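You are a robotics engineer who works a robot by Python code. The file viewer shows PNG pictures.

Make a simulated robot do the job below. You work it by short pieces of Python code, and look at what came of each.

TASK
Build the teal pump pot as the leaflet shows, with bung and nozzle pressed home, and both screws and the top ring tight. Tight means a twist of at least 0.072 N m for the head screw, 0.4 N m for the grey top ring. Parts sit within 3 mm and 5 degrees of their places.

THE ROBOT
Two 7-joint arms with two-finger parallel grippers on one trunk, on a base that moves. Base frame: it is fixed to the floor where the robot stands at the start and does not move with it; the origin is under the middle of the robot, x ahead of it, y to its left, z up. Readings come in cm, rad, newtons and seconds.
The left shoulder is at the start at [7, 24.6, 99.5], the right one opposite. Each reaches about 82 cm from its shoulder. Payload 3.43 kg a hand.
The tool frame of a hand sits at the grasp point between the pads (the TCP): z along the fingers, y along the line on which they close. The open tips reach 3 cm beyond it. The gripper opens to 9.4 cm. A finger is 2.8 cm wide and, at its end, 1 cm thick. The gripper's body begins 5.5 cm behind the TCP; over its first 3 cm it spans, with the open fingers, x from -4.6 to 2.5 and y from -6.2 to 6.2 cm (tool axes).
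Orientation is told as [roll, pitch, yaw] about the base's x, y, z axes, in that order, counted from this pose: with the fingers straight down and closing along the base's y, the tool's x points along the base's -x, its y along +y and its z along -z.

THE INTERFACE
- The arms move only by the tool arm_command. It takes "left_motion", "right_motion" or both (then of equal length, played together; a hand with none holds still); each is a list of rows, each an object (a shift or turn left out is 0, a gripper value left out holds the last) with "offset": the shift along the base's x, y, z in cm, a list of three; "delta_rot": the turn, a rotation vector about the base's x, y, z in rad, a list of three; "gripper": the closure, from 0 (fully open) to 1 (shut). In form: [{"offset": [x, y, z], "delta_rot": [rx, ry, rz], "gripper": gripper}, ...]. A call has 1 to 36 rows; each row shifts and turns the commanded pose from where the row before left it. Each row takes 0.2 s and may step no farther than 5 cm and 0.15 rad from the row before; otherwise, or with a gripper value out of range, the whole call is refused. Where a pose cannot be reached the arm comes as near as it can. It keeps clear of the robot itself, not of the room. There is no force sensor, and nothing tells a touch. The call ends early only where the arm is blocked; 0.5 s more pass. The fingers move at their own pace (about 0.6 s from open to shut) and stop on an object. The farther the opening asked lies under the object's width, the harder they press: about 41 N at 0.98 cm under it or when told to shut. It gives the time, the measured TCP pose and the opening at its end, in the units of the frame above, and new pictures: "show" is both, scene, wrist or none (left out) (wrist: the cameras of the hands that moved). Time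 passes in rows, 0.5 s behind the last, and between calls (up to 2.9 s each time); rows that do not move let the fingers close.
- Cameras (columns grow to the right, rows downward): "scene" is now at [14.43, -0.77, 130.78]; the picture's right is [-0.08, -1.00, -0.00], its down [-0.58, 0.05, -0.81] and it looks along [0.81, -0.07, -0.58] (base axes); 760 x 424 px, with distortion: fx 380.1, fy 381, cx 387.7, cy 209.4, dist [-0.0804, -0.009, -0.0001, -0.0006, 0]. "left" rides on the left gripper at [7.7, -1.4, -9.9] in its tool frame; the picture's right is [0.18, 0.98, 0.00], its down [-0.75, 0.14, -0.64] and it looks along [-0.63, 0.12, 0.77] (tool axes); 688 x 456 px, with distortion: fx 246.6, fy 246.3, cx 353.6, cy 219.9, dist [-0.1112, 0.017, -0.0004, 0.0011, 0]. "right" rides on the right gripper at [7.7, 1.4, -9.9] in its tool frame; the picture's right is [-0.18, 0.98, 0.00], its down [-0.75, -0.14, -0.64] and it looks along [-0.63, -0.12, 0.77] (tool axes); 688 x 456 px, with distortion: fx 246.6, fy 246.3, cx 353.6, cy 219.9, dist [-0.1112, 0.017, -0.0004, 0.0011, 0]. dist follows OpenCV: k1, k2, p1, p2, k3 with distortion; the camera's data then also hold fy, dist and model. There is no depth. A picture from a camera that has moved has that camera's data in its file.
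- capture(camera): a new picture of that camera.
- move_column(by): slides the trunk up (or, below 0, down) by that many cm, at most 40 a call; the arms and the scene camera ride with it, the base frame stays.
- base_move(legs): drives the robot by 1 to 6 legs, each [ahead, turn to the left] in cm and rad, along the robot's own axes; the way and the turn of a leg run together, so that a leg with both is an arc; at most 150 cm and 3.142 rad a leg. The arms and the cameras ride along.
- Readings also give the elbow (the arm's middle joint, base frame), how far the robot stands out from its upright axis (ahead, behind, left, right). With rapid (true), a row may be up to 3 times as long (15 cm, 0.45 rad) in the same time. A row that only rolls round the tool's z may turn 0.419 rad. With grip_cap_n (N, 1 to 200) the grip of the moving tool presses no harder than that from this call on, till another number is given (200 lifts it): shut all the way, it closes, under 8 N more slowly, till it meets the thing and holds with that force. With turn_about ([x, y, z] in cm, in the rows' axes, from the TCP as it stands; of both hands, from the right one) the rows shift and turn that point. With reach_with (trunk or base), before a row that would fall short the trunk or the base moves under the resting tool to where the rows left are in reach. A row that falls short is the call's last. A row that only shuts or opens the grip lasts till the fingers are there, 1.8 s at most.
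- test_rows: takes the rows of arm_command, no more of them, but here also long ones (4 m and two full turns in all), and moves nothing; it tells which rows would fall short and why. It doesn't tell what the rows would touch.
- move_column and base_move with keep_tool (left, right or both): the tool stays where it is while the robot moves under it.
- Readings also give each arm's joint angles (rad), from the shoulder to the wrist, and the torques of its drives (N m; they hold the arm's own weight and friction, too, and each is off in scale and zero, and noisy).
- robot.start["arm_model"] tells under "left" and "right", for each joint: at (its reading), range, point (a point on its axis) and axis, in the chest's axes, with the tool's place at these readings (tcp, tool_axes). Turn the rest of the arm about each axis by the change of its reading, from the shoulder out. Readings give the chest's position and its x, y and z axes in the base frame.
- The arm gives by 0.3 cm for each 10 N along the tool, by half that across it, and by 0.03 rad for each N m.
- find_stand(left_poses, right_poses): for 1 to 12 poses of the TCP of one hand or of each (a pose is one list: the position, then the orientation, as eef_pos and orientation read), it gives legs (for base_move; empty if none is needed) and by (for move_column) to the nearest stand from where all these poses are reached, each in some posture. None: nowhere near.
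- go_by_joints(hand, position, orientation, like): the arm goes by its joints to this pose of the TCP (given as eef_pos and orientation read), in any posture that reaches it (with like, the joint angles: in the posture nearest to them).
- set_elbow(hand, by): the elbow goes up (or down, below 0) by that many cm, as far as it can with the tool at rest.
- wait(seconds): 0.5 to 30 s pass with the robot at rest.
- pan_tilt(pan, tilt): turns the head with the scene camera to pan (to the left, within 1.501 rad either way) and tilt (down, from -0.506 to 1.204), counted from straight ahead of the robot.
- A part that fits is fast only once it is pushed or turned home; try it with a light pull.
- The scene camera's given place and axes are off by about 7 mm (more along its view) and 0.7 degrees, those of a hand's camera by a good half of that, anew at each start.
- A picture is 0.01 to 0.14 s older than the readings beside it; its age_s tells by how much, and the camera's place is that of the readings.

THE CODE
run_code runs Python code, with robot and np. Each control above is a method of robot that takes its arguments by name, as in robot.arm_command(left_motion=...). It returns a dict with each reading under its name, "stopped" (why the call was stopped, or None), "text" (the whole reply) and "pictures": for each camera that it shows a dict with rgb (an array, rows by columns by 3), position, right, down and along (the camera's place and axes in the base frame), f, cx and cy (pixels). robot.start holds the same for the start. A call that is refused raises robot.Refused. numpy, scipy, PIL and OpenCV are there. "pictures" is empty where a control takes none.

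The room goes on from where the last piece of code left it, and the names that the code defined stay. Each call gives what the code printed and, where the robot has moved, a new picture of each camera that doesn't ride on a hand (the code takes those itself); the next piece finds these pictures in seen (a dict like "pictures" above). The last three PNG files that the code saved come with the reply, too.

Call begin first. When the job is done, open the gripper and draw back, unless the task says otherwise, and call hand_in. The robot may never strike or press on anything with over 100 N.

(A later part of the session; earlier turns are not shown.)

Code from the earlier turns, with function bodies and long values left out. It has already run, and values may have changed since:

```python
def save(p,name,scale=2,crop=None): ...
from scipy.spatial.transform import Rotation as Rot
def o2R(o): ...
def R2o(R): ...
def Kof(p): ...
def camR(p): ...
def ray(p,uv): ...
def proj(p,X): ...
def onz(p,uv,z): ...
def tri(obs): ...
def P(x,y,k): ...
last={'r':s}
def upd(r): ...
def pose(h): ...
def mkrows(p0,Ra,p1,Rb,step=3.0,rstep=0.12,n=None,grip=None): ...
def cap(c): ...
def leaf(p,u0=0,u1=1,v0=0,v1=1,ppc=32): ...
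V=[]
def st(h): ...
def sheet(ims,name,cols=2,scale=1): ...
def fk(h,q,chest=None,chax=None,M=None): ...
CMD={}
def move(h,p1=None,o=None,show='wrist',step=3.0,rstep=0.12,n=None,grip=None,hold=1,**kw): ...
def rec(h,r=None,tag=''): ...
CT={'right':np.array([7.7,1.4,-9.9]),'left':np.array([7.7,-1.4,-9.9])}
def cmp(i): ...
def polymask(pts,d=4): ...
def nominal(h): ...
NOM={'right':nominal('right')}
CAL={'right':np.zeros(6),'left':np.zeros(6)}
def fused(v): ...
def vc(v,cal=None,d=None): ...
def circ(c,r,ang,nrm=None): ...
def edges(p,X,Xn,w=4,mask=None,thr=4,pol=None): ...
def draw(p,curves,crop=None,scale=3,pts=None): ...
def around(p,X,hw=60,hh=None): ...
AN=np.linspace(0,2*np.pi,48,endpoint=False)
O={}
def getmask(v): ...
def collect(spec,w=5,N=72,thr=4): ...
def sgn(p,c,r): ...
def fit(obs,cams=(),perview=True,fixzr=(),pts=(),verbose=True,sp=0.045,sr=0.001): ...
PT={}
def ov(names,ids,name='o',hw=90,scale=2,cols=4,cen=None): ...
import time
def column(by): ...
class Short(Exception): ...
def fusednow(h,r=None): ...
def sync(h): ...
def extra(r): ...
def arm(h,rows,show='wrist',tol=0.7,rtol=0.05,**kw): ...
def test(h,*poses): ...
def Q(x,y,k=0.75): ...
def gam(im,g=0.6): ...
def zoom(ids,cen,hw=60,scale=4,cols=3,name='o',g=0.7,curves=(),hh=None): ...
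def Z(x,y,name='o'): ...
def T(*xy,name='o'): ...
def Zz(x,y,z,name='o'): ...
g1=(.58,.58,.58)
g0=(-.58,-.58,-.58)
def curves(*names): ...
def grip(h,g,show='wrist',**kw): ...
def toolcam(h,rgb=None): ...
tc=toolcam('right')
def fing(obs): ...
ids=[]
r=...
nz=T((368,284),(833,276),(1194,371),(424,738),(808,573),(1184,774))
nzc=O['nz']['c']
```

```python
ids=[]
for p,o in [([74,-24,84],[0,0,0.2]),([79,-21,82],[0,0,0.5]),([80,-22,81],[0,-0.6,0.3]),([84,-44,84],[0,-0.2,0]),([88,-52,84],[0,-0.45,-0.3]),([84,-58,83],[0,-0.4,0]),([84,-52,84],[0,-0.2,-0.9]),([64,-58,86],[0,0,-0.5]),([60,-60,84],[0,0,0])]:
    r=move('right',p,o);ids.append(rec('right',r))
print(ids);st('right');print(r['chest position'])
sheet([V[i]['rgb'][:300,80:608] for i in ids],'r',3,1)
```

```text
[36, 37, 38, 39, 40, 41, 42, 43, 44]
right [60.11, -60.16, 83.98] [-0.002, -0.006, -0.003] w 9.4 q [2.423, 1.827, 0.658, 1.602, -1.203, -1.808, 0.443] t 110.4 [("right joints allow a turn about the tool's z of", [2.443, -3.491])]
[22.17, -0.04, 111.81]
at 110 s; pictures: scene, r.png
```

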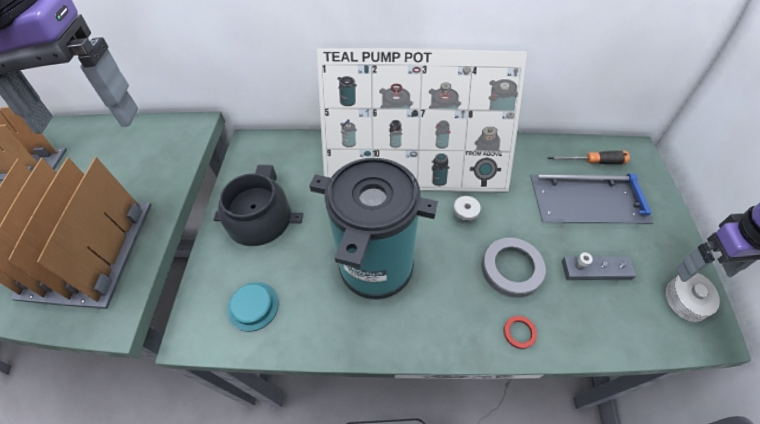

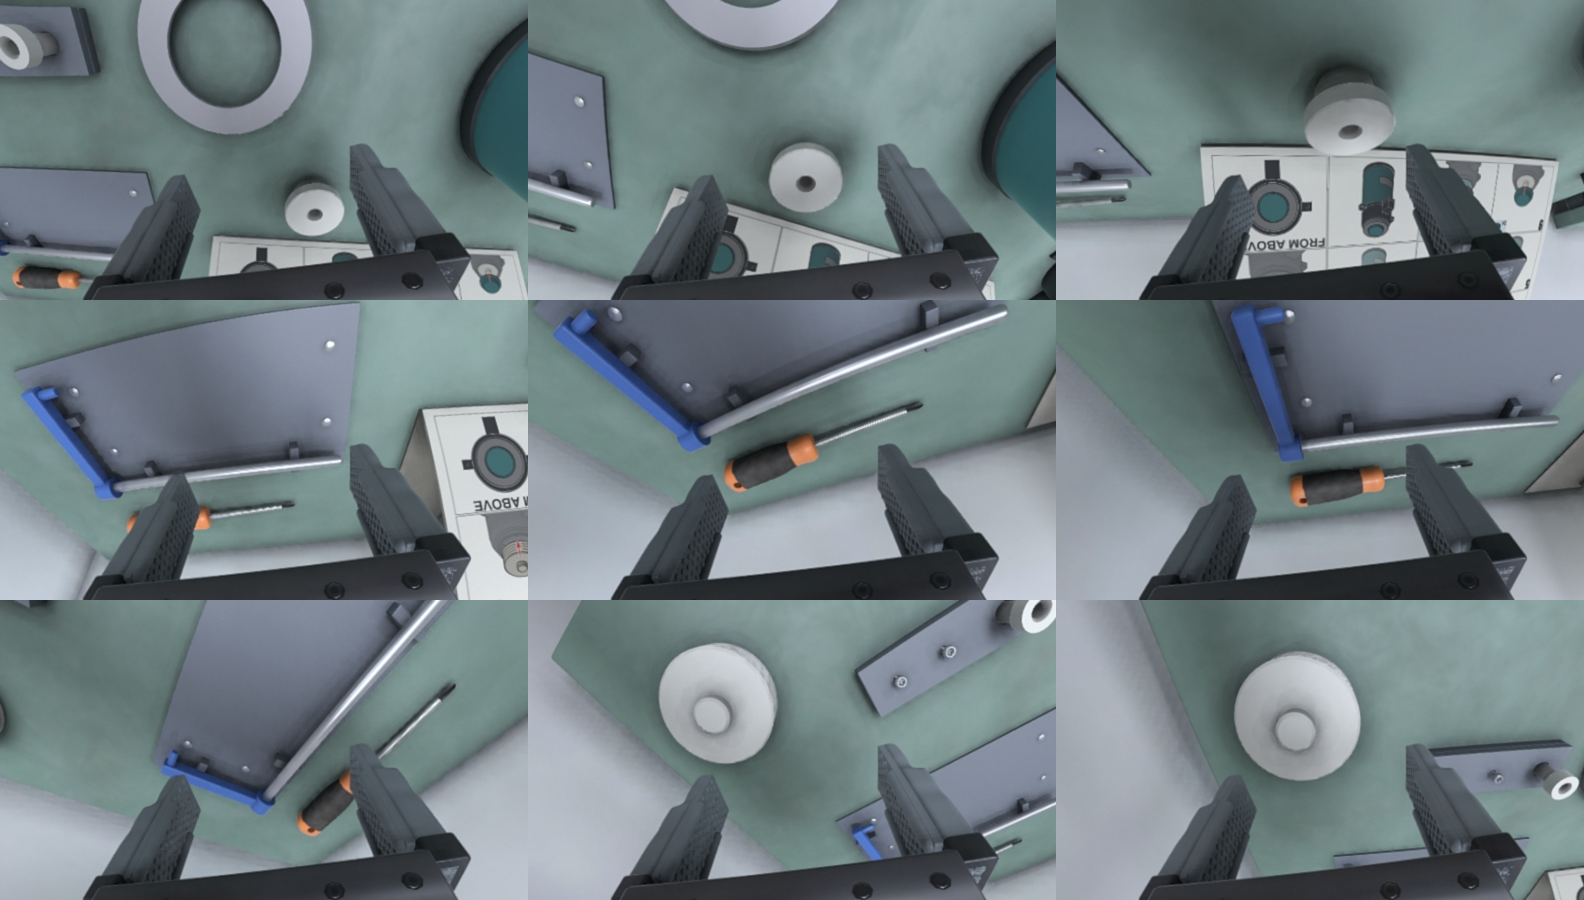

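```python
def Q2(x,y): return (x%528+80,y%300)
b=tri([(vc(36),Q2(315,214)),(vc(37),Q2(806,183)),(vc(38),Q2(1350,132))]);print('bung',b)
O['bu']={'c':list(b[0][:2]),'k':{'o':[b[0][2],2.6,g0,'far'],'i':[b[0][2],0.65,g1]}}
fit(collect({'bu':[36,37,38,2,13,20,21]},4),[],verbose=False);fit(collect({'bu':[36,37,38,2,13,20,21]},2),[])
b=tri([(vc(43),Q2(711,715)),(vc(44),Q2(1294,731)),(vc(0),(70,111)),(vc(1),(748-688,142))]);print('bellows',b)
O['be']={'c':list(b[0][:2]),'k':{'o':[b[0][2]-1.2,4.1,g0,'far'],'knob':[b[0][2],1.2,None]}}
for w in (5,3): fit(collect({'be':[43,44,0,1,7,13,16,17]},w,thr=2),[],verbose=False)
fit(collect({'be':[43,44,0,1,7,13,16,17]},2,thr=2),[])
bc=O['bu']['c'];zt=O['bu']['k']['o'][0]
zoom([38,2,36],[*bc,74.5],60,3.5,3,'o1',curves=curves('bu')+[circ([*bc,zt-1.2],2.65,AN),circ([*bc,72.25],2.0,AN)])
zoom([0,1,44],[*O['be']['c'],75],70,3,3,'o2',curves=curves('be')+[circ([*O['be']['c'],72.25],4.1,AN)])
zoom([39,40,41,42],[84,-60,74.5],90,3.5,2,'o')
```

```text
bung (array([ 81.127, -19.746,  75.678]), [array([ 0.1, -0.4]), array([-0.2,  0.3]), array([-0. ,  0.3])])
('c', 'bu') [81.142, -19.792] +- [0.045 0.022]
('k', 'bu', 'o') [75.729, 2.771] +- [0.06  0.013]
('k', 'bu', 'i') [75.768, 0.721] +- [0.06  0.005]
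med res 0.08922448364325186 d rms [0.038 0.015 0.02  0.    0.    0.   ]
bellows (array([ 58.32 , -62.015,  76.797]), [array([-0.6, -0.6]), array([ 0.3, -1.4]), array([-0.1,  0.7]), array([0.6, 0.9])])
('c', 'be') [58.397, -61.925] +- [0.021 0.042]
('k', 'be', 'o') [75.813, 4.64] +- [0.052 0.016]
('k', 'be', 'knob') [76.904, 1.369] +- [0.046 0.006]
med res 0.09972051495907154 d rms [0.028 0.024 0.031 0.001 0.    0.   ]
at 110 s; pictures: o1.png, o2.png, o.png
```

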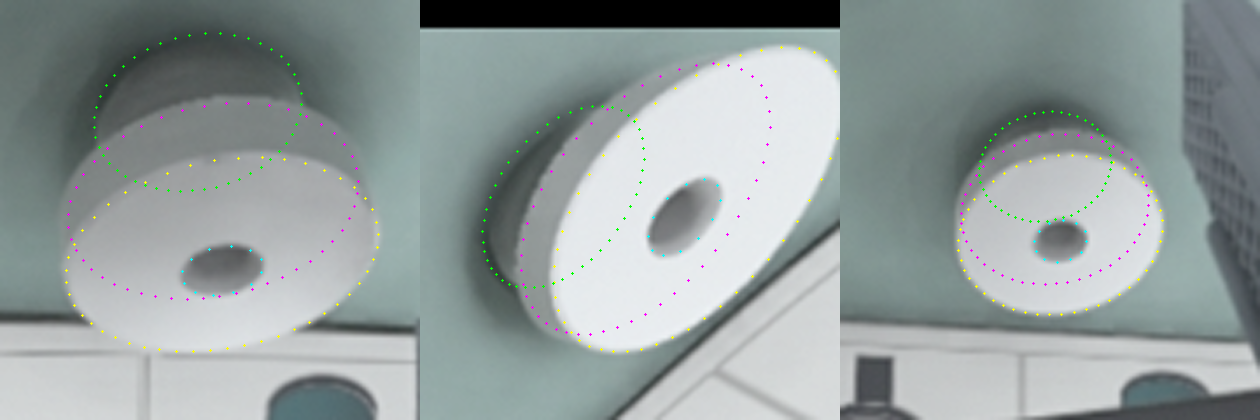

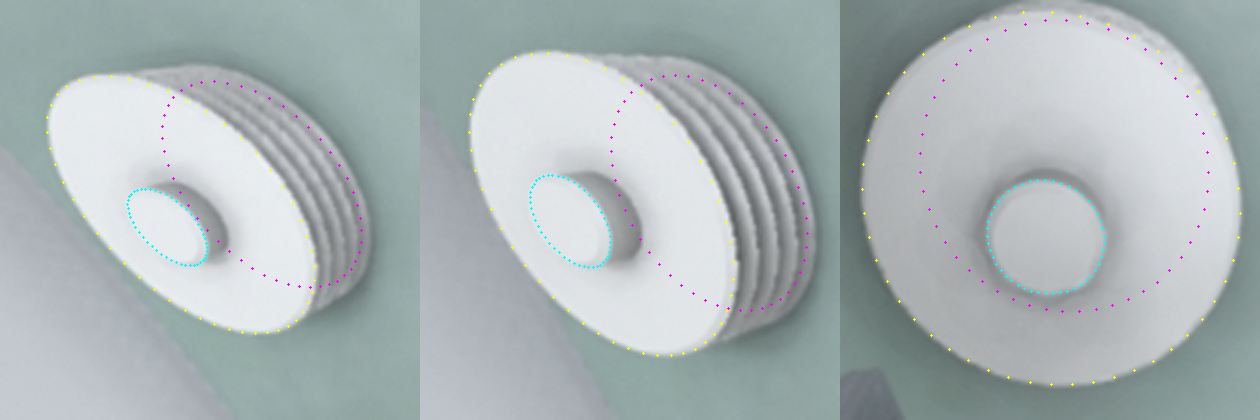

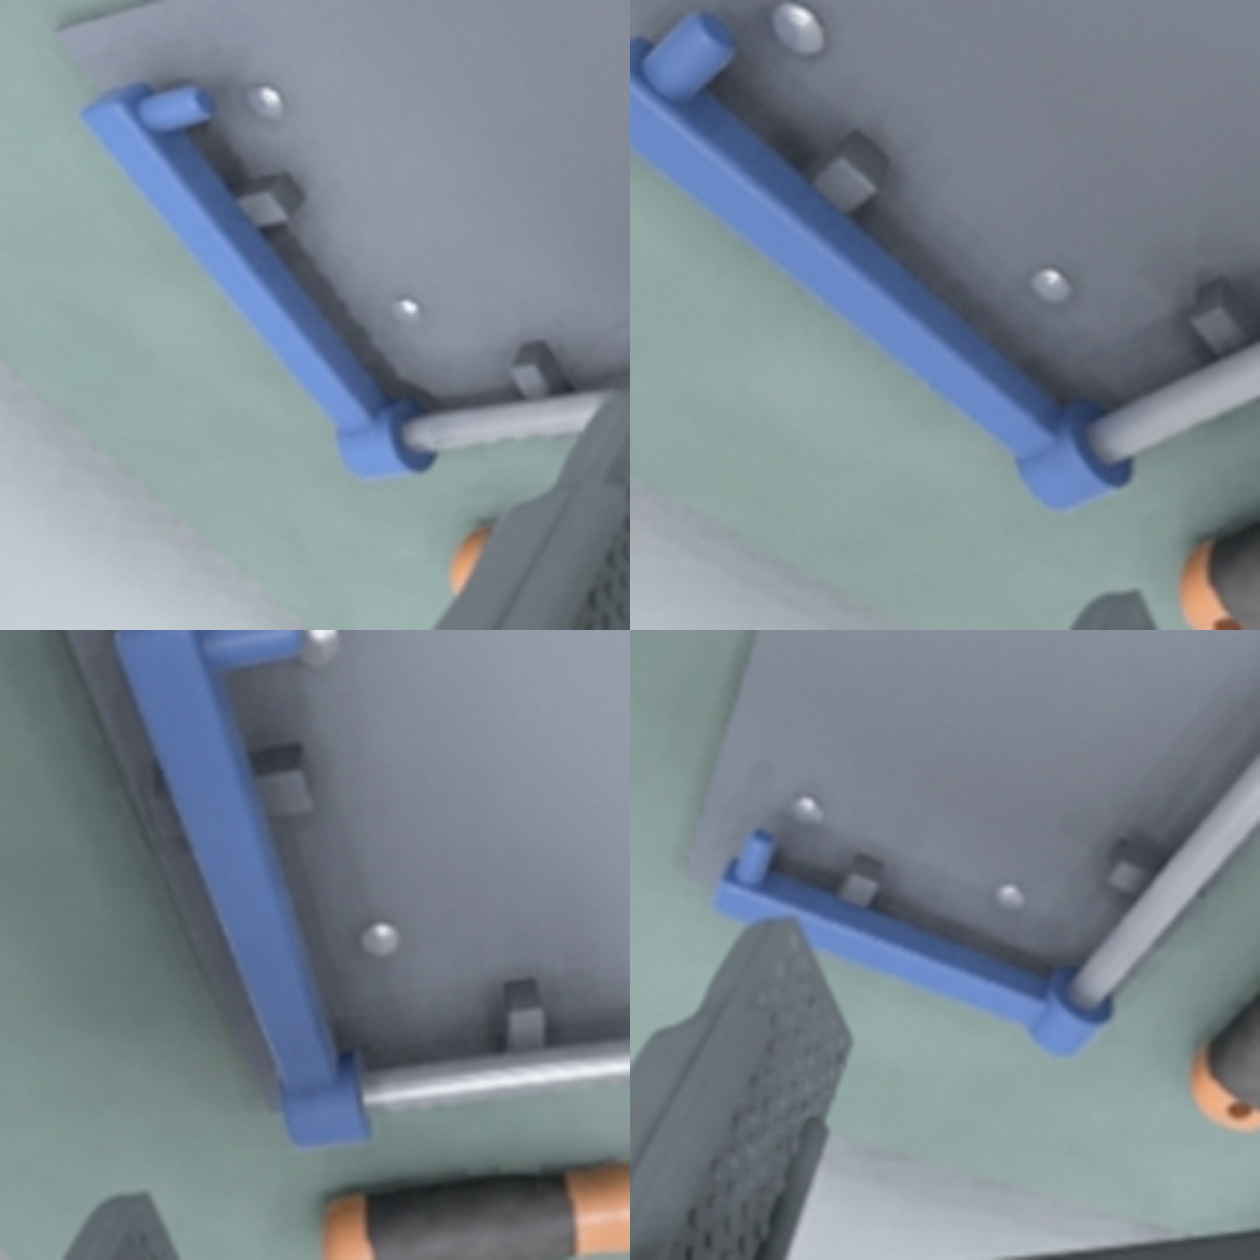

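```python
r=move('right',[57,-32,92],[0,0,0])
st('left');print(r['left_elbow'])
sync('left')
ids=[]
for p,o in [([64,24,100],[0,0,0]),([64,24,86],[0,0.1,0]),([62,24,84],[0,-0.3,-0.3]),([66,24,86],[0,0.1,-1.0]),([76,25,92],[0,0,-0.2]),([83,26,91],[0,0.15,0]),([84,25,92],[0,0.1,-0.9]),([82,25,92],[0,0,0.7]),([80,24,90],[0,-0.5,0.0])]:
    r=move('left',p,o);ids.append(rec('left',r))
print(ids);st('left');print(r['chest position'],r['left_elbow'])
sheet([V[i]['rgb'][:300,80:608] for i in ids],'r',3,1)
```

```text
left [66.1, 30.12, 118.01] [0.006, -0.001, 0.0] w 9.4 q [2.962, 0.747, 0.51, 1.716, -0.079, -2.005, 1.133] t 113.0 [("right joints allow a turn about the tool's z of", [1.571, -4.363])]
[35.36, 43.13, 133.07]
[45, 46, 47, 48, 49, 50, 51, 52, 53]
left [80.06, 24.07, 89.98] [-0.002, -0.495, -0.003] w 9.4 q [2.318, 0.602, 0.464, 1.857, -1.442, -0.688, 1.328] t 130.4 [("left joints allow a turn about the tool's z of", [4.363, -3.84])]
[22.12, 0.0, 111.67] [48.74, 40.11, 126.36]
at 130 s; pictures: scene, r.png
```

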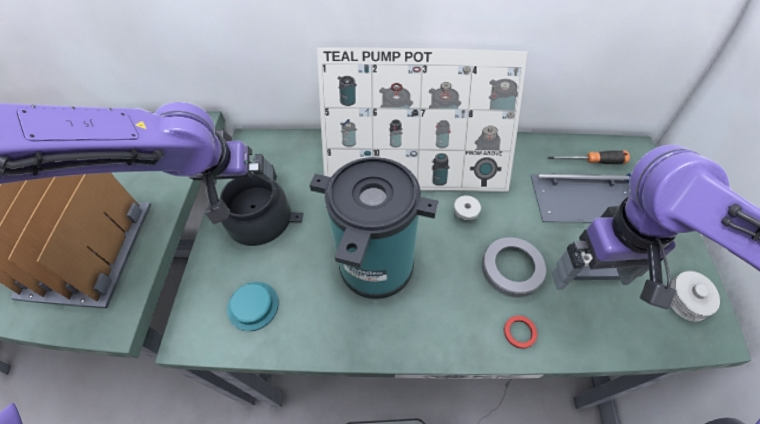

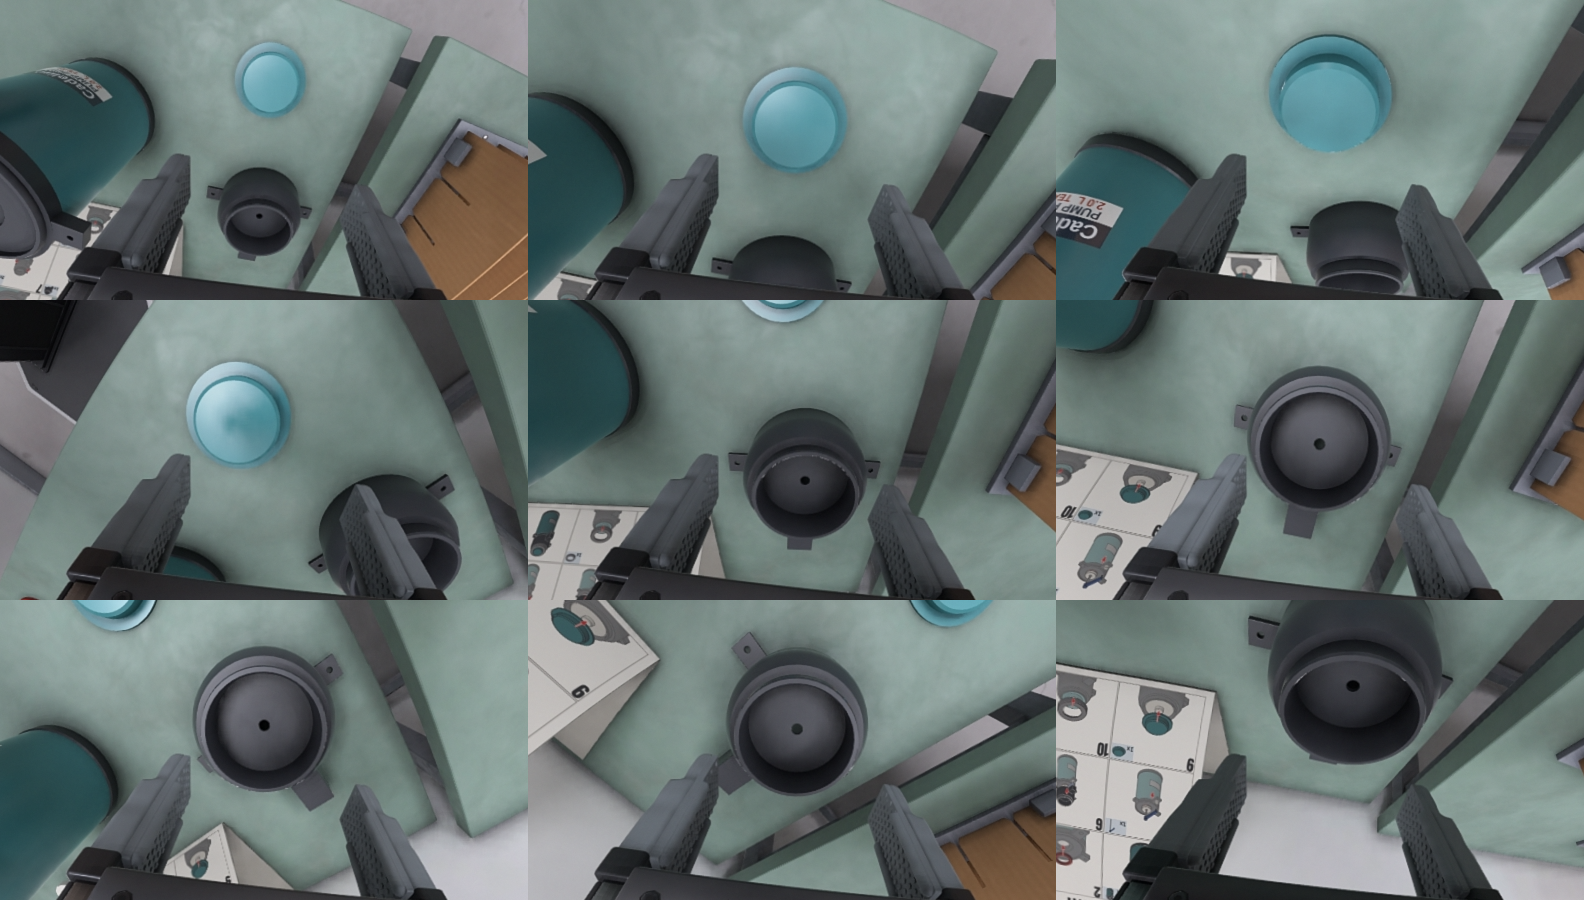

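```python
r=move('left',[74,20,105],[0,0,-0.3])
ids=[]
for p,o in [([70,4,105],[0,0,-0.9]),([71,2,104],[0,0.2,-1.6]),([68,1,105],[0,0.1,-0.3]),([66,0,104],[0,0.3,0.3]),([68,3,104],[-0.25,-0.2,0.0])]:
    r=move('left',p,o);ids.append(rec('left',r))
print(ids)
r=move('left',[64,22,106],[0,0,-0.3])
NOM['left']=(CT['left'].copy(),nominal('left')[1]);print(nominal('left'))
zoom(ids,[68,0,95.5],135,1.8,3,curves=curves('pot','nh','eR','eL'))
zoom([49,50,51,52,53,48],[83,25.5,78],100,2.4,3,'o2',g=0.5)
```

```text
[54, 55, 56, 57, 58]
(array([ 7.766, -1.513, -9.995]), array([[ 0.184, -0.754, -0.631],
       [ 0.983,  0.141,  0.118],
       [ 0.   , -0.642,  0.767]]))
at 145 s; pictures: scene, o.png, o2.png
```

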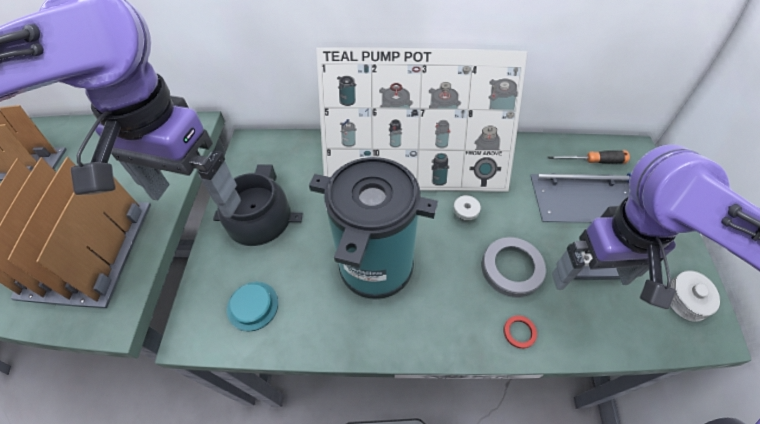

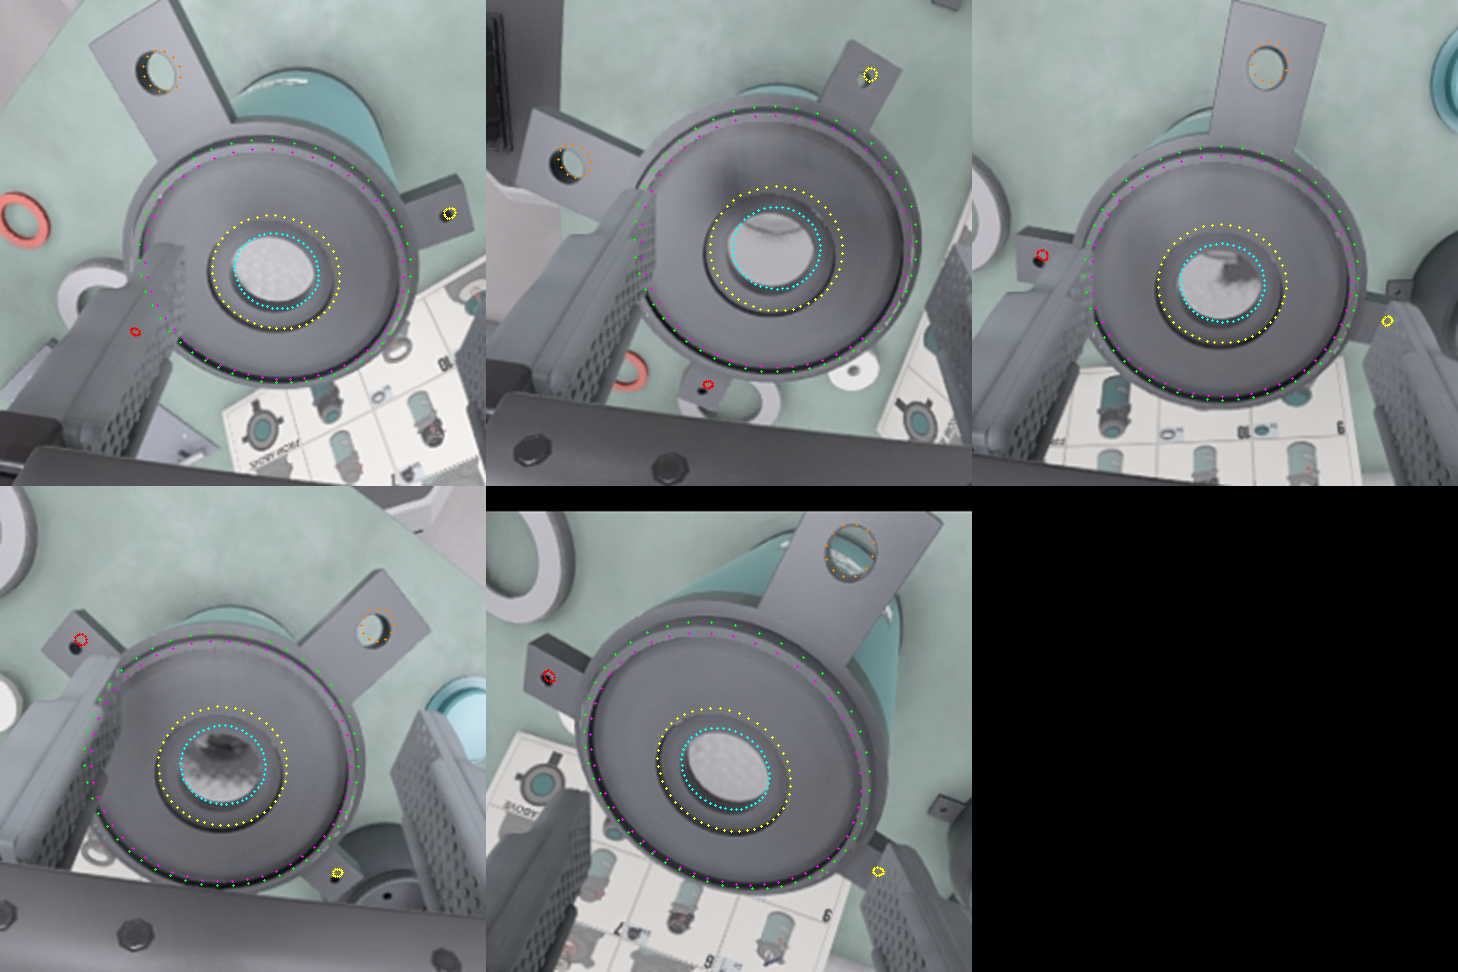

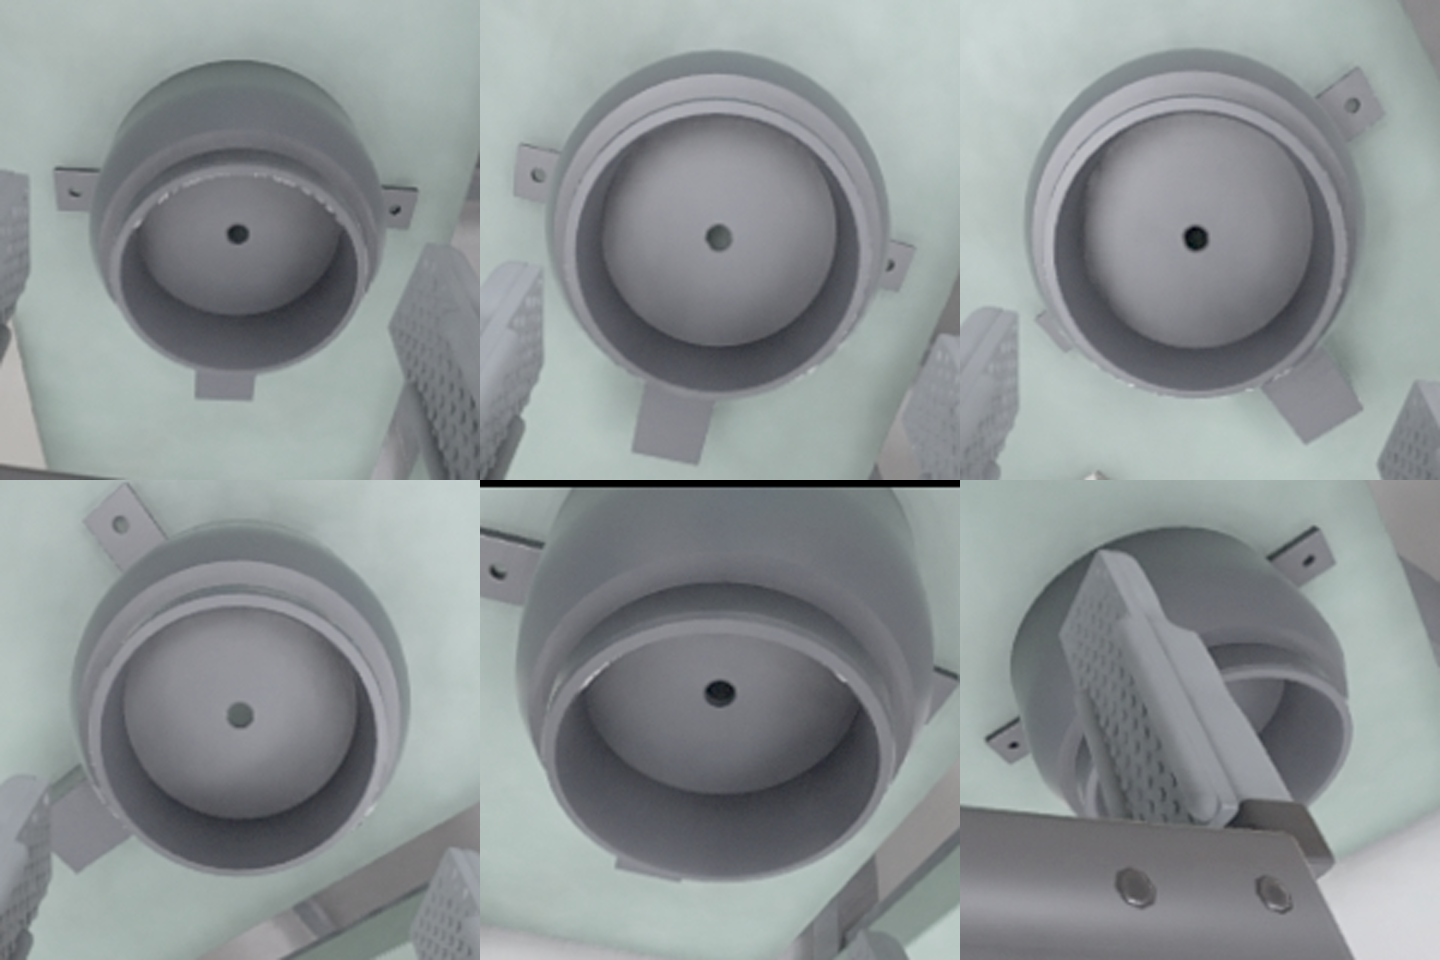

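```python
for h in ('left','right'):
    D=[]
    for v in V:
        if v['cam']==h:
            p,R=fk(h,v['q'],v['chest'],v['chax']);D.append(np.r_[R.T@(v['tcp']-p),R.T@(v['position']-p)])
    print(h,np.mean(D,0),np.std(D,0))
PT['nh']=np.array([*O['nh']['c'],95.7]);PT['eR']=np.array([*O['eR']['c'],95.72]);PT['eL']=np.array([*O['eL']['c'],95.72])
pts=[]
def ap(n,*xy,name='o'):
    for x,y in xy:
        i,uv=Z(x,y,name);pts.append((i,n,uv))
ap('nh',(156,74),(567,166),(1267,68),(374,630),(850,554))
ap('eL',(448,214),(866,79),(335,877))
ap('eR',(703,390),(1040,260),(76,647),(546,680))
ap('hc',(237,233),(718,237),(1196,238),(240,714),(720,693),name='o2')
ap('hR',(75,190),(538,175),(121,524),(498,572),(1013,745),name='o2')
ap('hL',(395,209),(890,266),(1353,105),(1308,560),name='o2')
for n in ('hc','hR','hL'): PT[n]=tri([(vc(i),uv) for i,m,uv in pts if m==n])[0]
for i in (21,23,24,25,26): pts.append((i,'nh',proj(vc(i),PT['nh'])))
for i in (13,16,18,20,23): pts.append((i,'eR',proj(vc(i),PT['eR'])))
for i in (21,23,25): pts.append((i,'eL',proj(vc(i),PT['eL'])))
fit([],['left'],pts=pts)
b=tri([(vc(45),Q2(270,83)),(vc(46),Q2(795,127)),(vc(47),Q2(1329,108)),(vc(48),Q2(236,421))]);print(b)
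O['bt']={'c':list(b[0][:2]),'k':{'top':[b[0][2],3.6,None],'fl':[72.6,4.7,None,'near']}}
O['hd']={'c':list(PT['hc'][:2]),'k':{'ni':[81.5,4.9,g1],'no':[81.5,5.3,g0,'near'],'base':[72.25,7.1,g1,'near'],'well':[PT['hc'][2],4.9,g0,'far']}}
zoom([45,46,47,48],[*O['bt']['c'],74],75,2.4,4,'o',curves=curves('bt'))
zoom([49,50,51,52,53,48],[83,25.5,78],100,2.4,3,'o2',g=0.5,curves=curves('hd'))
```

```text
left [-0.011  0.003  0.023  7.757 -1.508 -9.971] [0.063 0.098 0.061 0.07  0.107 0.086]
right [-0.014 -0.013  0.037  7.642  1.422 -9.859] [0.084 0.087 0.103 0.091 0.082 0.095]
('cal', 'left') [0.0214, 0.042, 0.3253, -0.0033, 0.007, -0.0032] +- [0.086 0.098 0.079 0.004 0.004 0.002]
('p', 'nh') [60.866, 3.074, 95.611] +- [0.024 0.025 0.073]
('p', 'eL') [72.981, 8.223, 95.661] +- [0.048 0.043 0.103]
('p', 'eR') [67.38, -8.254, 95.629] +- [0.028 0.032 0.05 ]
('p', 'hc') [82.883, 25.474, 76.314] +- [0.056 0.042 0.135]
('p', 'hR') [82.232, 16.822, 72.709] +- [0.073 0.074 0.169]
('p', 'hL') [83.516, 34.143, 72.968] +- [0.083 0.065 0.193]
med res 0.11487903462961668 d rms [0.017 0.016 0.007 0.    0.    0.   ]
(array([62.371, 23.539, 73.617]), [array([ 0.6, -0.1]), array([-0.2, -0.8]), array([-0.5,  0.2]), array([0.5, 0.7])])
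at 145 s; pictures: o.png, o2.png
```

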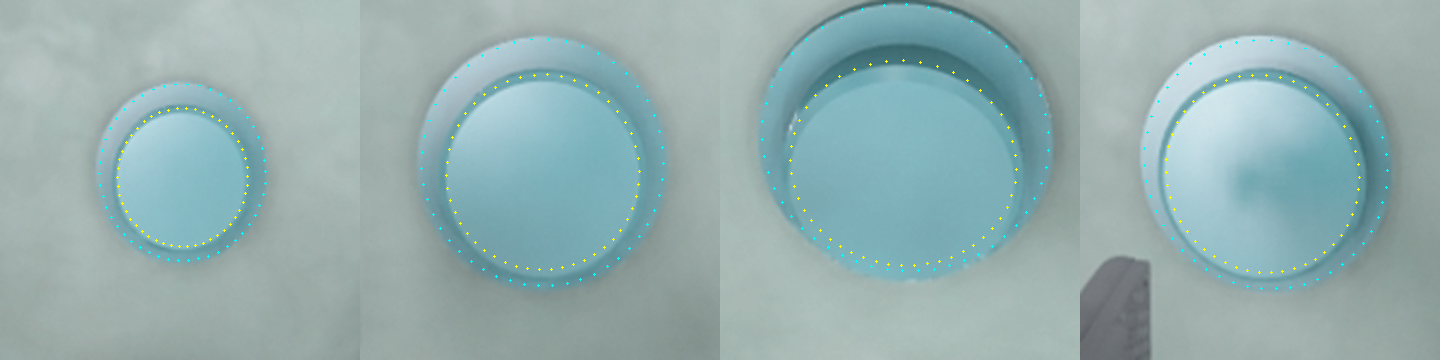

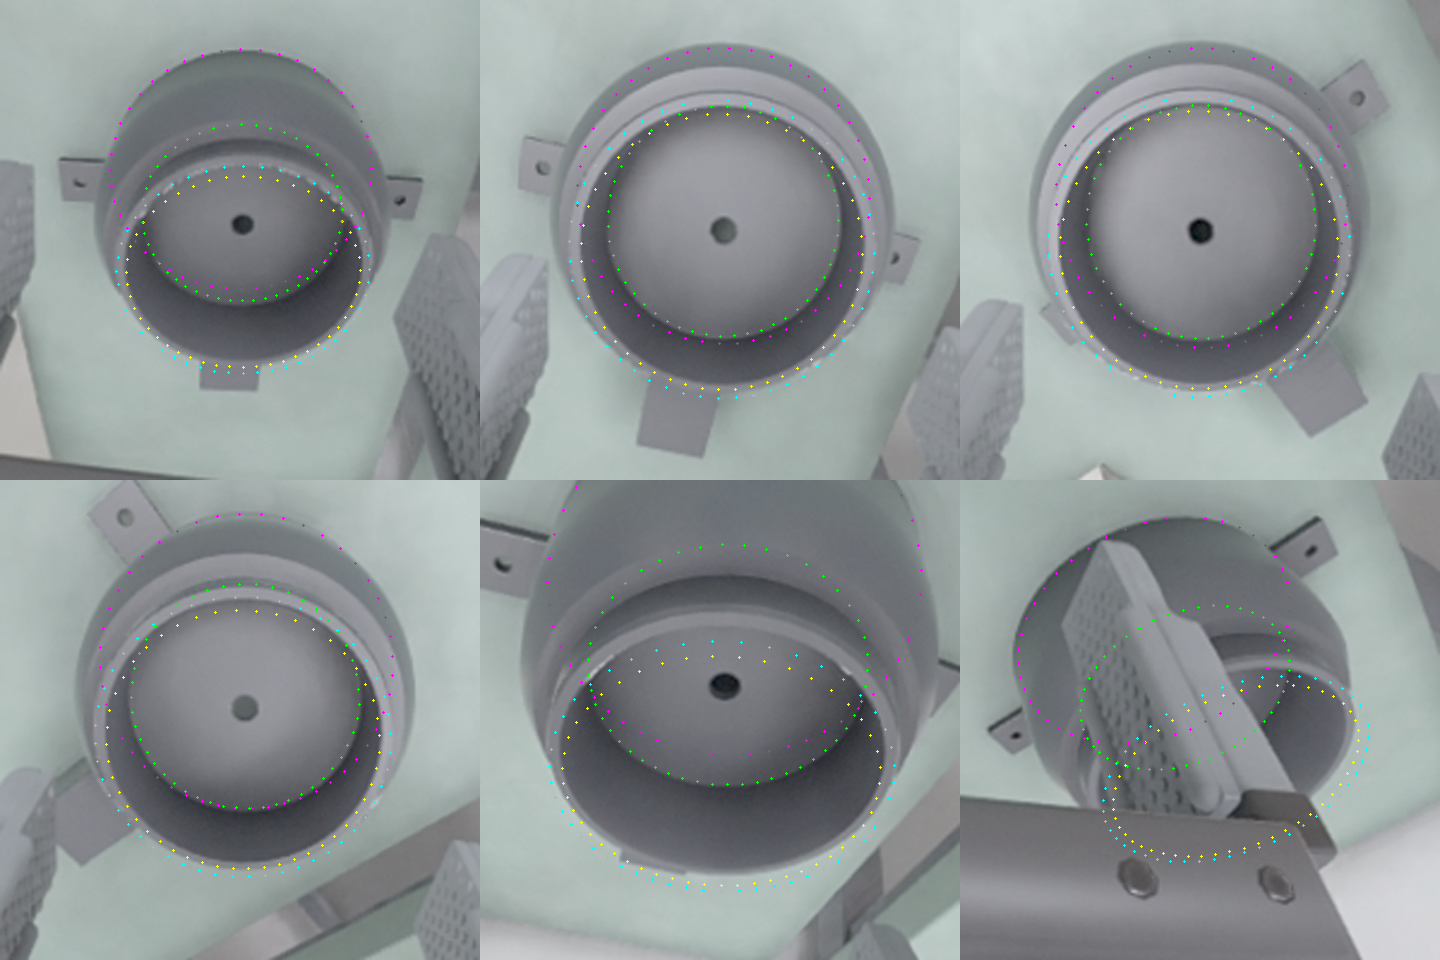

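```python
newCT={'right':np.array([7.648,1.428,-9.878]),'left':np.array([7.762,-1.51,-9.982])}
for h in CT:
    CAL[h][:3]+=NOM[h][0]-newCT[h];CT[h]=newCT[h];NOM[h]=(newCT[h].copy(),NOM[h][1])
for v in V: v.pop('fp',None);v.pop('d',None)
O['hd']['k']['ni'][:2]=[80.9,5.08];O['hd']['k']['no'][:2]=[80.9,5.45]
O['bt']['k']['top'][:2]=[74.1,3.4];O['bt']['k']['fl'][:2]=[72.6,4.8];O['bt']['k']['fl'][2]=(1,-.5,-.5)
sp2={('hd','ni','base','well'):[49,50,51,52,53],('bt','fl'):[45,46,47,48]}
fit(collect(sp2,4,thr=2),[],perview=False,verbose=False)
spec={'gr':list(range(13))+[13,16,17,19,36],'se':[1,3,4,5,6,7,8,16,17,19],'nh':[21,23,24,25,26,54,55,56,57,58],'eR':[13,16,18,20,23,55,56,58],'eL':[21,23,25,54,57],('pot','rec','mouth'):[21,22,23,24,25,26,54,55,56,57,58],'nz':[31,33,34,35,3,27,0,2,12],'bu':[36,37,38,2,13,20,21],'be':[43,44,0,1,7,13,16,17]}
spec.update(sp2)
t0=time.time()
fit(collect(spec,2,N=48,thr=2),['right','left'],pts=[p for p in pts if p[1][0]=='h']);print(time.time()-t0)
zoom([45,46,47,48],[*O['bt']['c'],74],75,2.4,4,'o',curves=curves('bt')+[circ([*O['bt']['c'],72.6],3.75,AN)])
zoom([49,50,51,52,53,48],[83,25.5,78],100,2.4,3,'o2',g=0.5,curves=curves('hd')+[circ([*O['hd']['c'],79.3],5.45,AN)])
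```

```text
('cal', 'right') [-0.2335, 0.2696, 0.1395, -0.0004, -0.007, -0.0022] +- [0.021 0.021 0.041 0.001 0.001 0.001]
('cal', 'left') [-0.0326, 0.1513, 0.4223, -0.0035, 0.0077, -0.0019] +- [0.042 0.039 0.051 0.001 0.002 0.001]
('c', 'gr') [67.869, -27.246] +- [0.018 0.017]
('k', 'gr', 'o') [74.196, 6.018] +- [0.046 0.007]
('k', 'gr', 'i') [74.174, 3.921] +- [0.046 0.005]
('c', 'se') [54.95, -25.632] +- [0.019 0.019]
('k', 'se', 'o') [72.766, 2.908] +- [0.052 0.006]
('k', 'se', 'i') [72.745, 2.071] +- [0.052 0.005]
('c', 'nh') [60.853, 3.072] +- [0.021 0.021]
('k', 'nh', 't') [95.616, 0.733] +- [0.056 0.003]
('c', 'eR') [67.351, -8.282] +- [0.019 0.019]
('k', 'eR', 't') [95.587, 0.242] +- [0.045 0.004]
('c', 'eL') [72.911, 8.201] +- [0.029 0.029]
('k', 'eL', 't') [95.589, 0.249] +- [0.06  0.005]
('c', 'pot') [70.14, -0.044] +- [0.02  0.018]
('k', 'pot', 'rec') [95.582, 3.119] +- [0.056 0.012]
('k', 'pot', 'mouth') [95.198, 2.095] +- [0.058 0.009]
('c', 'nz') [66.709, -40.298] +- [0.02 0.02]
('k', 'nz', 'o') [77.242, 1.195] +- [0.049 0.008]
('k', 'nz', 'i') [77.252, 0.579] +- [0.046 0.003]
('c', 'bu') [81.119, -19.765] +- [0.037 0.023]
('k', 'bu', 'o') [75.628, 2.768] +- [0.057 0.012]
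('k', 'bu', 'i') [75.675, 0.715] +- [0.056 0.005]
('c', 'be') [58.444, -61.894] +- [0.028 0.044]
('k', 'be', 'o') [75.679, 4.637] +- [0.066 0.016]
('k', 'be', 'knob') [76.761, 1.368] +- [0.06  0.006]
('c', 'hd') [82.875, 25.5] +- [0.038 0.029]
('k', 'hd', 'ni') [80.745, 5.093] +- [0.078 0.02 ]
('k', 'hd', 'base') [73.028, 7.272] +- [0.141 0.031]
('k', 'hd', 'well') [76.381, 4.976] +- [0.096 0.026]
('c', 'bt') [62.418, 23.555] +- [0.044 0.034]
('k', 'bt', 'fl') [72.649, 4.833] +- [0.132 0.028]
('p', 'hc') [82.875, 25.495, 76.352] +- [0.057 0.038 0.125]
('p', 'hR') [82.194, 16.872, 72.764] +- [0.062 0.055 0.135]
('p', 'hL') [83.548, 34.141, 72.992] +- [0.071 0.055 0.167]
med res 0.09347402626868542 d rms [0.041 0.033 0.027 0.    0.    0.001]
352.272837638855
at 145 s; pictures: o.png, o2.png
```

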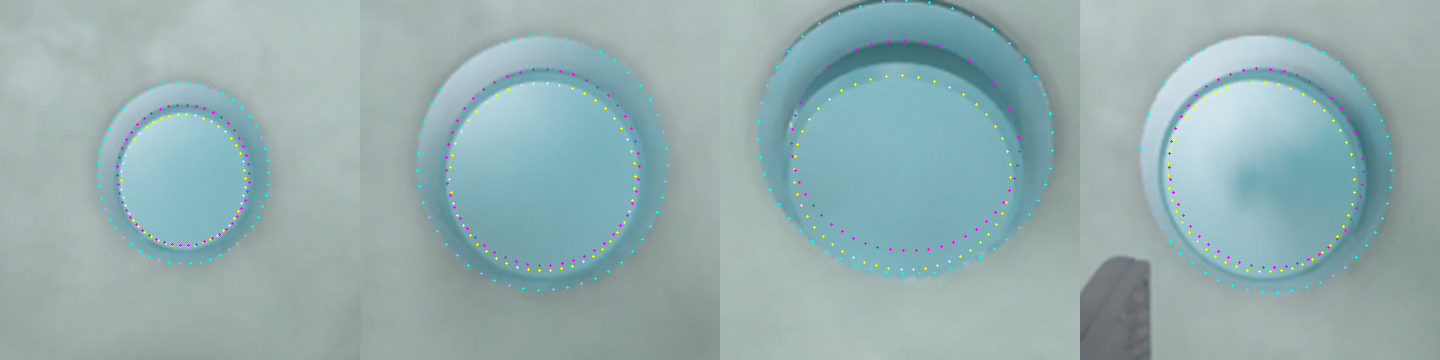

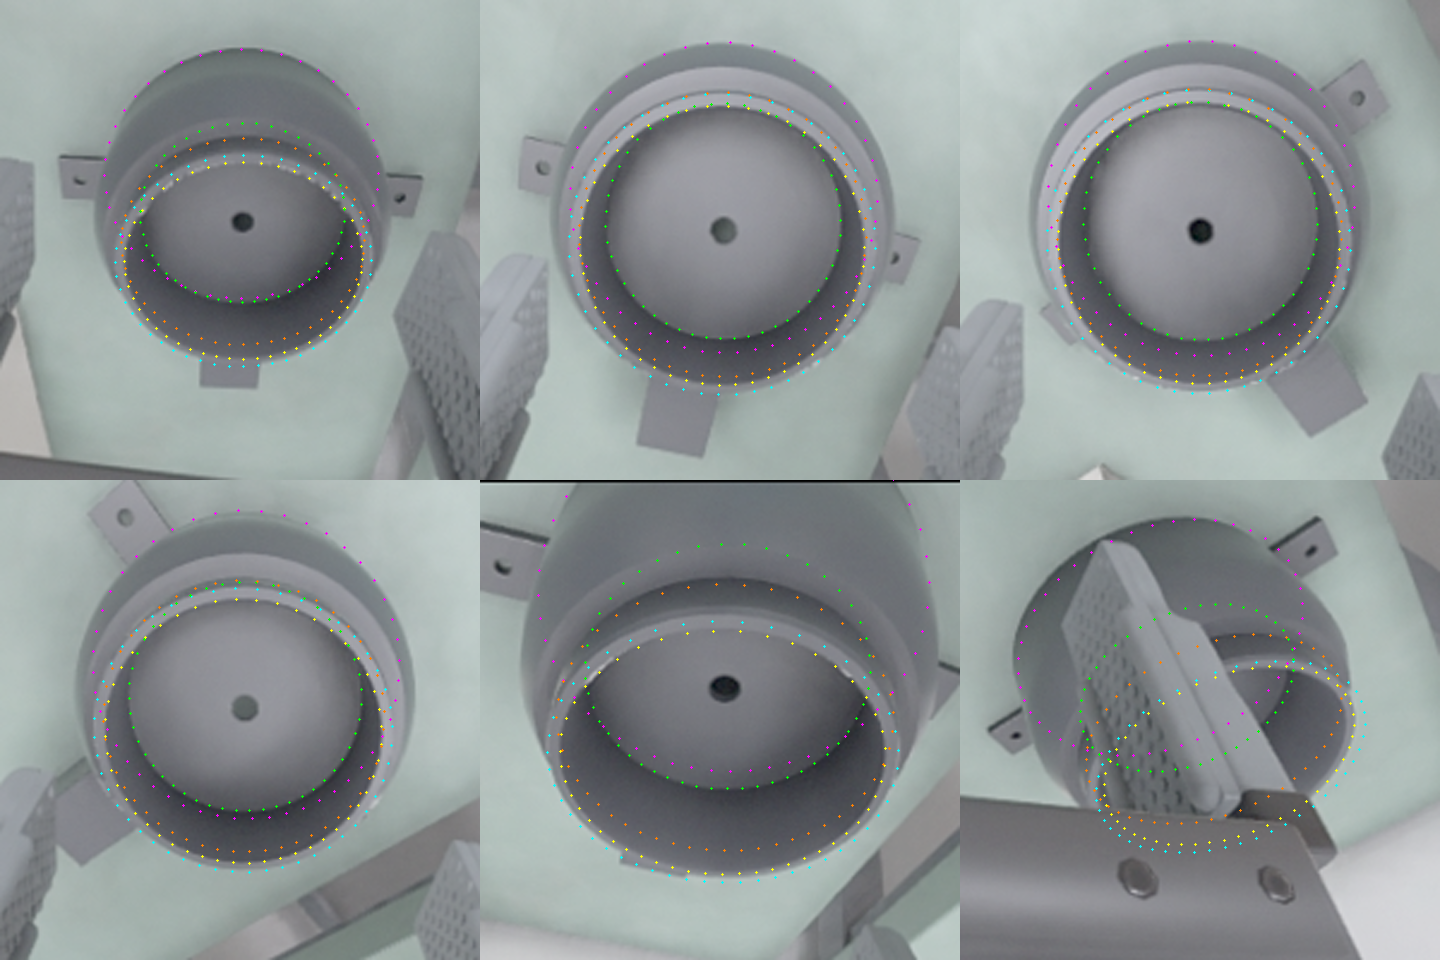

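```python
def G(w): return float(np.clip(1-w/9.4,0,1))
def err(h):
    p,R=fusednow(h);return p-CMD[h][0],Rot.from_matrix(R@CMD[h][1].T).as_rotvec()
def show(h):
    p,R=fusednow(h);e=err(h);print(h,'at',p,R2o(R),'err',e[0],e[1],'w',last['r'][h+'_grip_width'],'t',last['r']['time_s'])
sc=O['se']['c']
r=move('right',[*sc,82],[0,0,0],grip=G(7.4));show('right');i0=rec('right',r)
r=move('right',[*sc,77],step=2);show('right');i1=rec('right',r)
r=move('right',[*sc,75.3],step=0.6);show('right');i2=rec('right',r)
zoom([i0,i1,i2],[*sc,72.7],100,2.4,3,curves=curves('se'))
```

```text
right at [ 55.094 -25.735  82.142] [-0.004  0.001 -0.005] err [ 0.144 -0.103  0.142] [-0.004  0.001 -0.005] w 7.39 t 146.9
right at [ 55.023 -25.844  77.013] [-0.005  0.003 -0.004] err [ 0.072 -0.212  0.013] [-0.005  0.003 -0.004] w 7.39 t 148.1
right at [ 55.034 -25.852  75.29 ] [-0.005  0.002 -0.003] err [ 0.084 -0.221 -0.01 ] [-0.005  0.002 -0.003] w 7.39 t 149.8
at 150 s; pictures: scene, o.png
```

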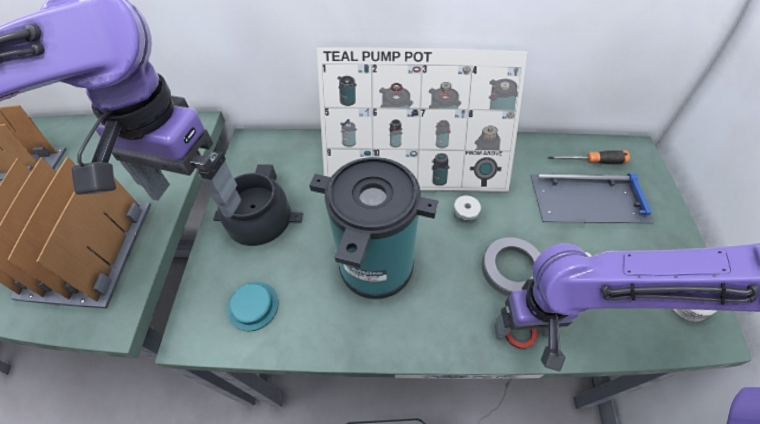

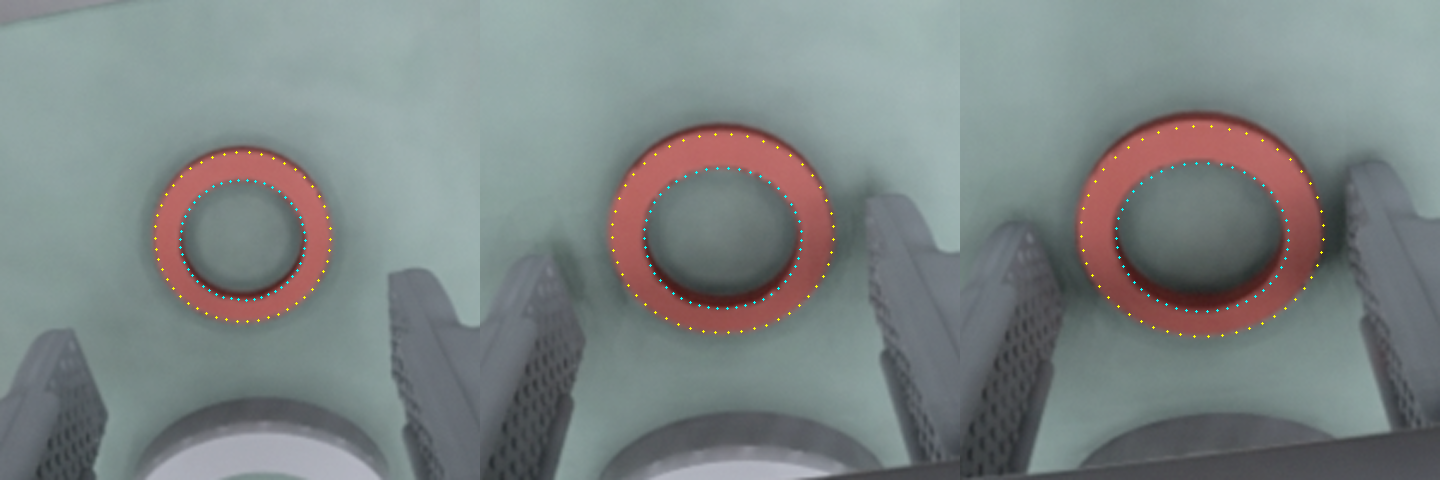

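```python
def rel(h,d=(0,0,0),rv=(0,0,0),**kw):
    return move(h,CMD[h][0]+np.array(d,float),Rot.from_rotvec(rv).as_matrix()@CMD[h][1],**kw)
def settle(h,p,o=None,it=2,tolp=0.06,tolr=0.004,gain=0.85,mask=(1,1,1)):
    Rb=None if o is None else (o if np.shape(o)==(3,3) else o2R(o))
    for k in range(it):
        pm,Rm=fusednow(h);d=(np.array(p)-pm)*mask
        rv=np.zeros(3) if Rb is None else Rot.from_matrix(Rb@Rm.T).as_rotvec()
        if np.abs(d).max()<tolp and np.abs(rv).max()<tolr: break
        rel(h,d*gain,rv*gain)
    return last['r']
def goto(h,p,o=None,it=2,**kw):
    move(h,p,o,**kw);return settle(h,p,CMD[h][1] if o is None else o,it)
settle('right',[*sc,75.27],[0,0,0]);show('right')
r=grip('right',1,grip_cap_n=15);i0=rec('right',r);show('right')
r=rel('right',[0,0,4],step=1.5);i1=rec('right',r);show('right')
zoom([i0,i1],[345,150],110,3,2,hh=80)
```

```text
right at [ 55.025 -25.574  75.264] [ 0.003 -0.002  0.004] err [ 0.198 -0.086 -0.041] [-0.006  0.001 -0.003] w 7.39 t 150.9
grip 1 -> 5.81
right at [ 54.951 -25.595  75.25 ] [ 0.004 -0.001  0.004] err [ 0.124 -0.108 -0.055] [-0.005  0.002 -0.003] w 5.81 t 152.8
right at [ 54.886 -25.567  79.317] [ 0.006 -0.001  0.004] err [ 0.059 -0.079  0.012] [-0.003  0.002 -0.003] w 5.81 t 153.9
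at 154 s; pictures: scene, o.png
```

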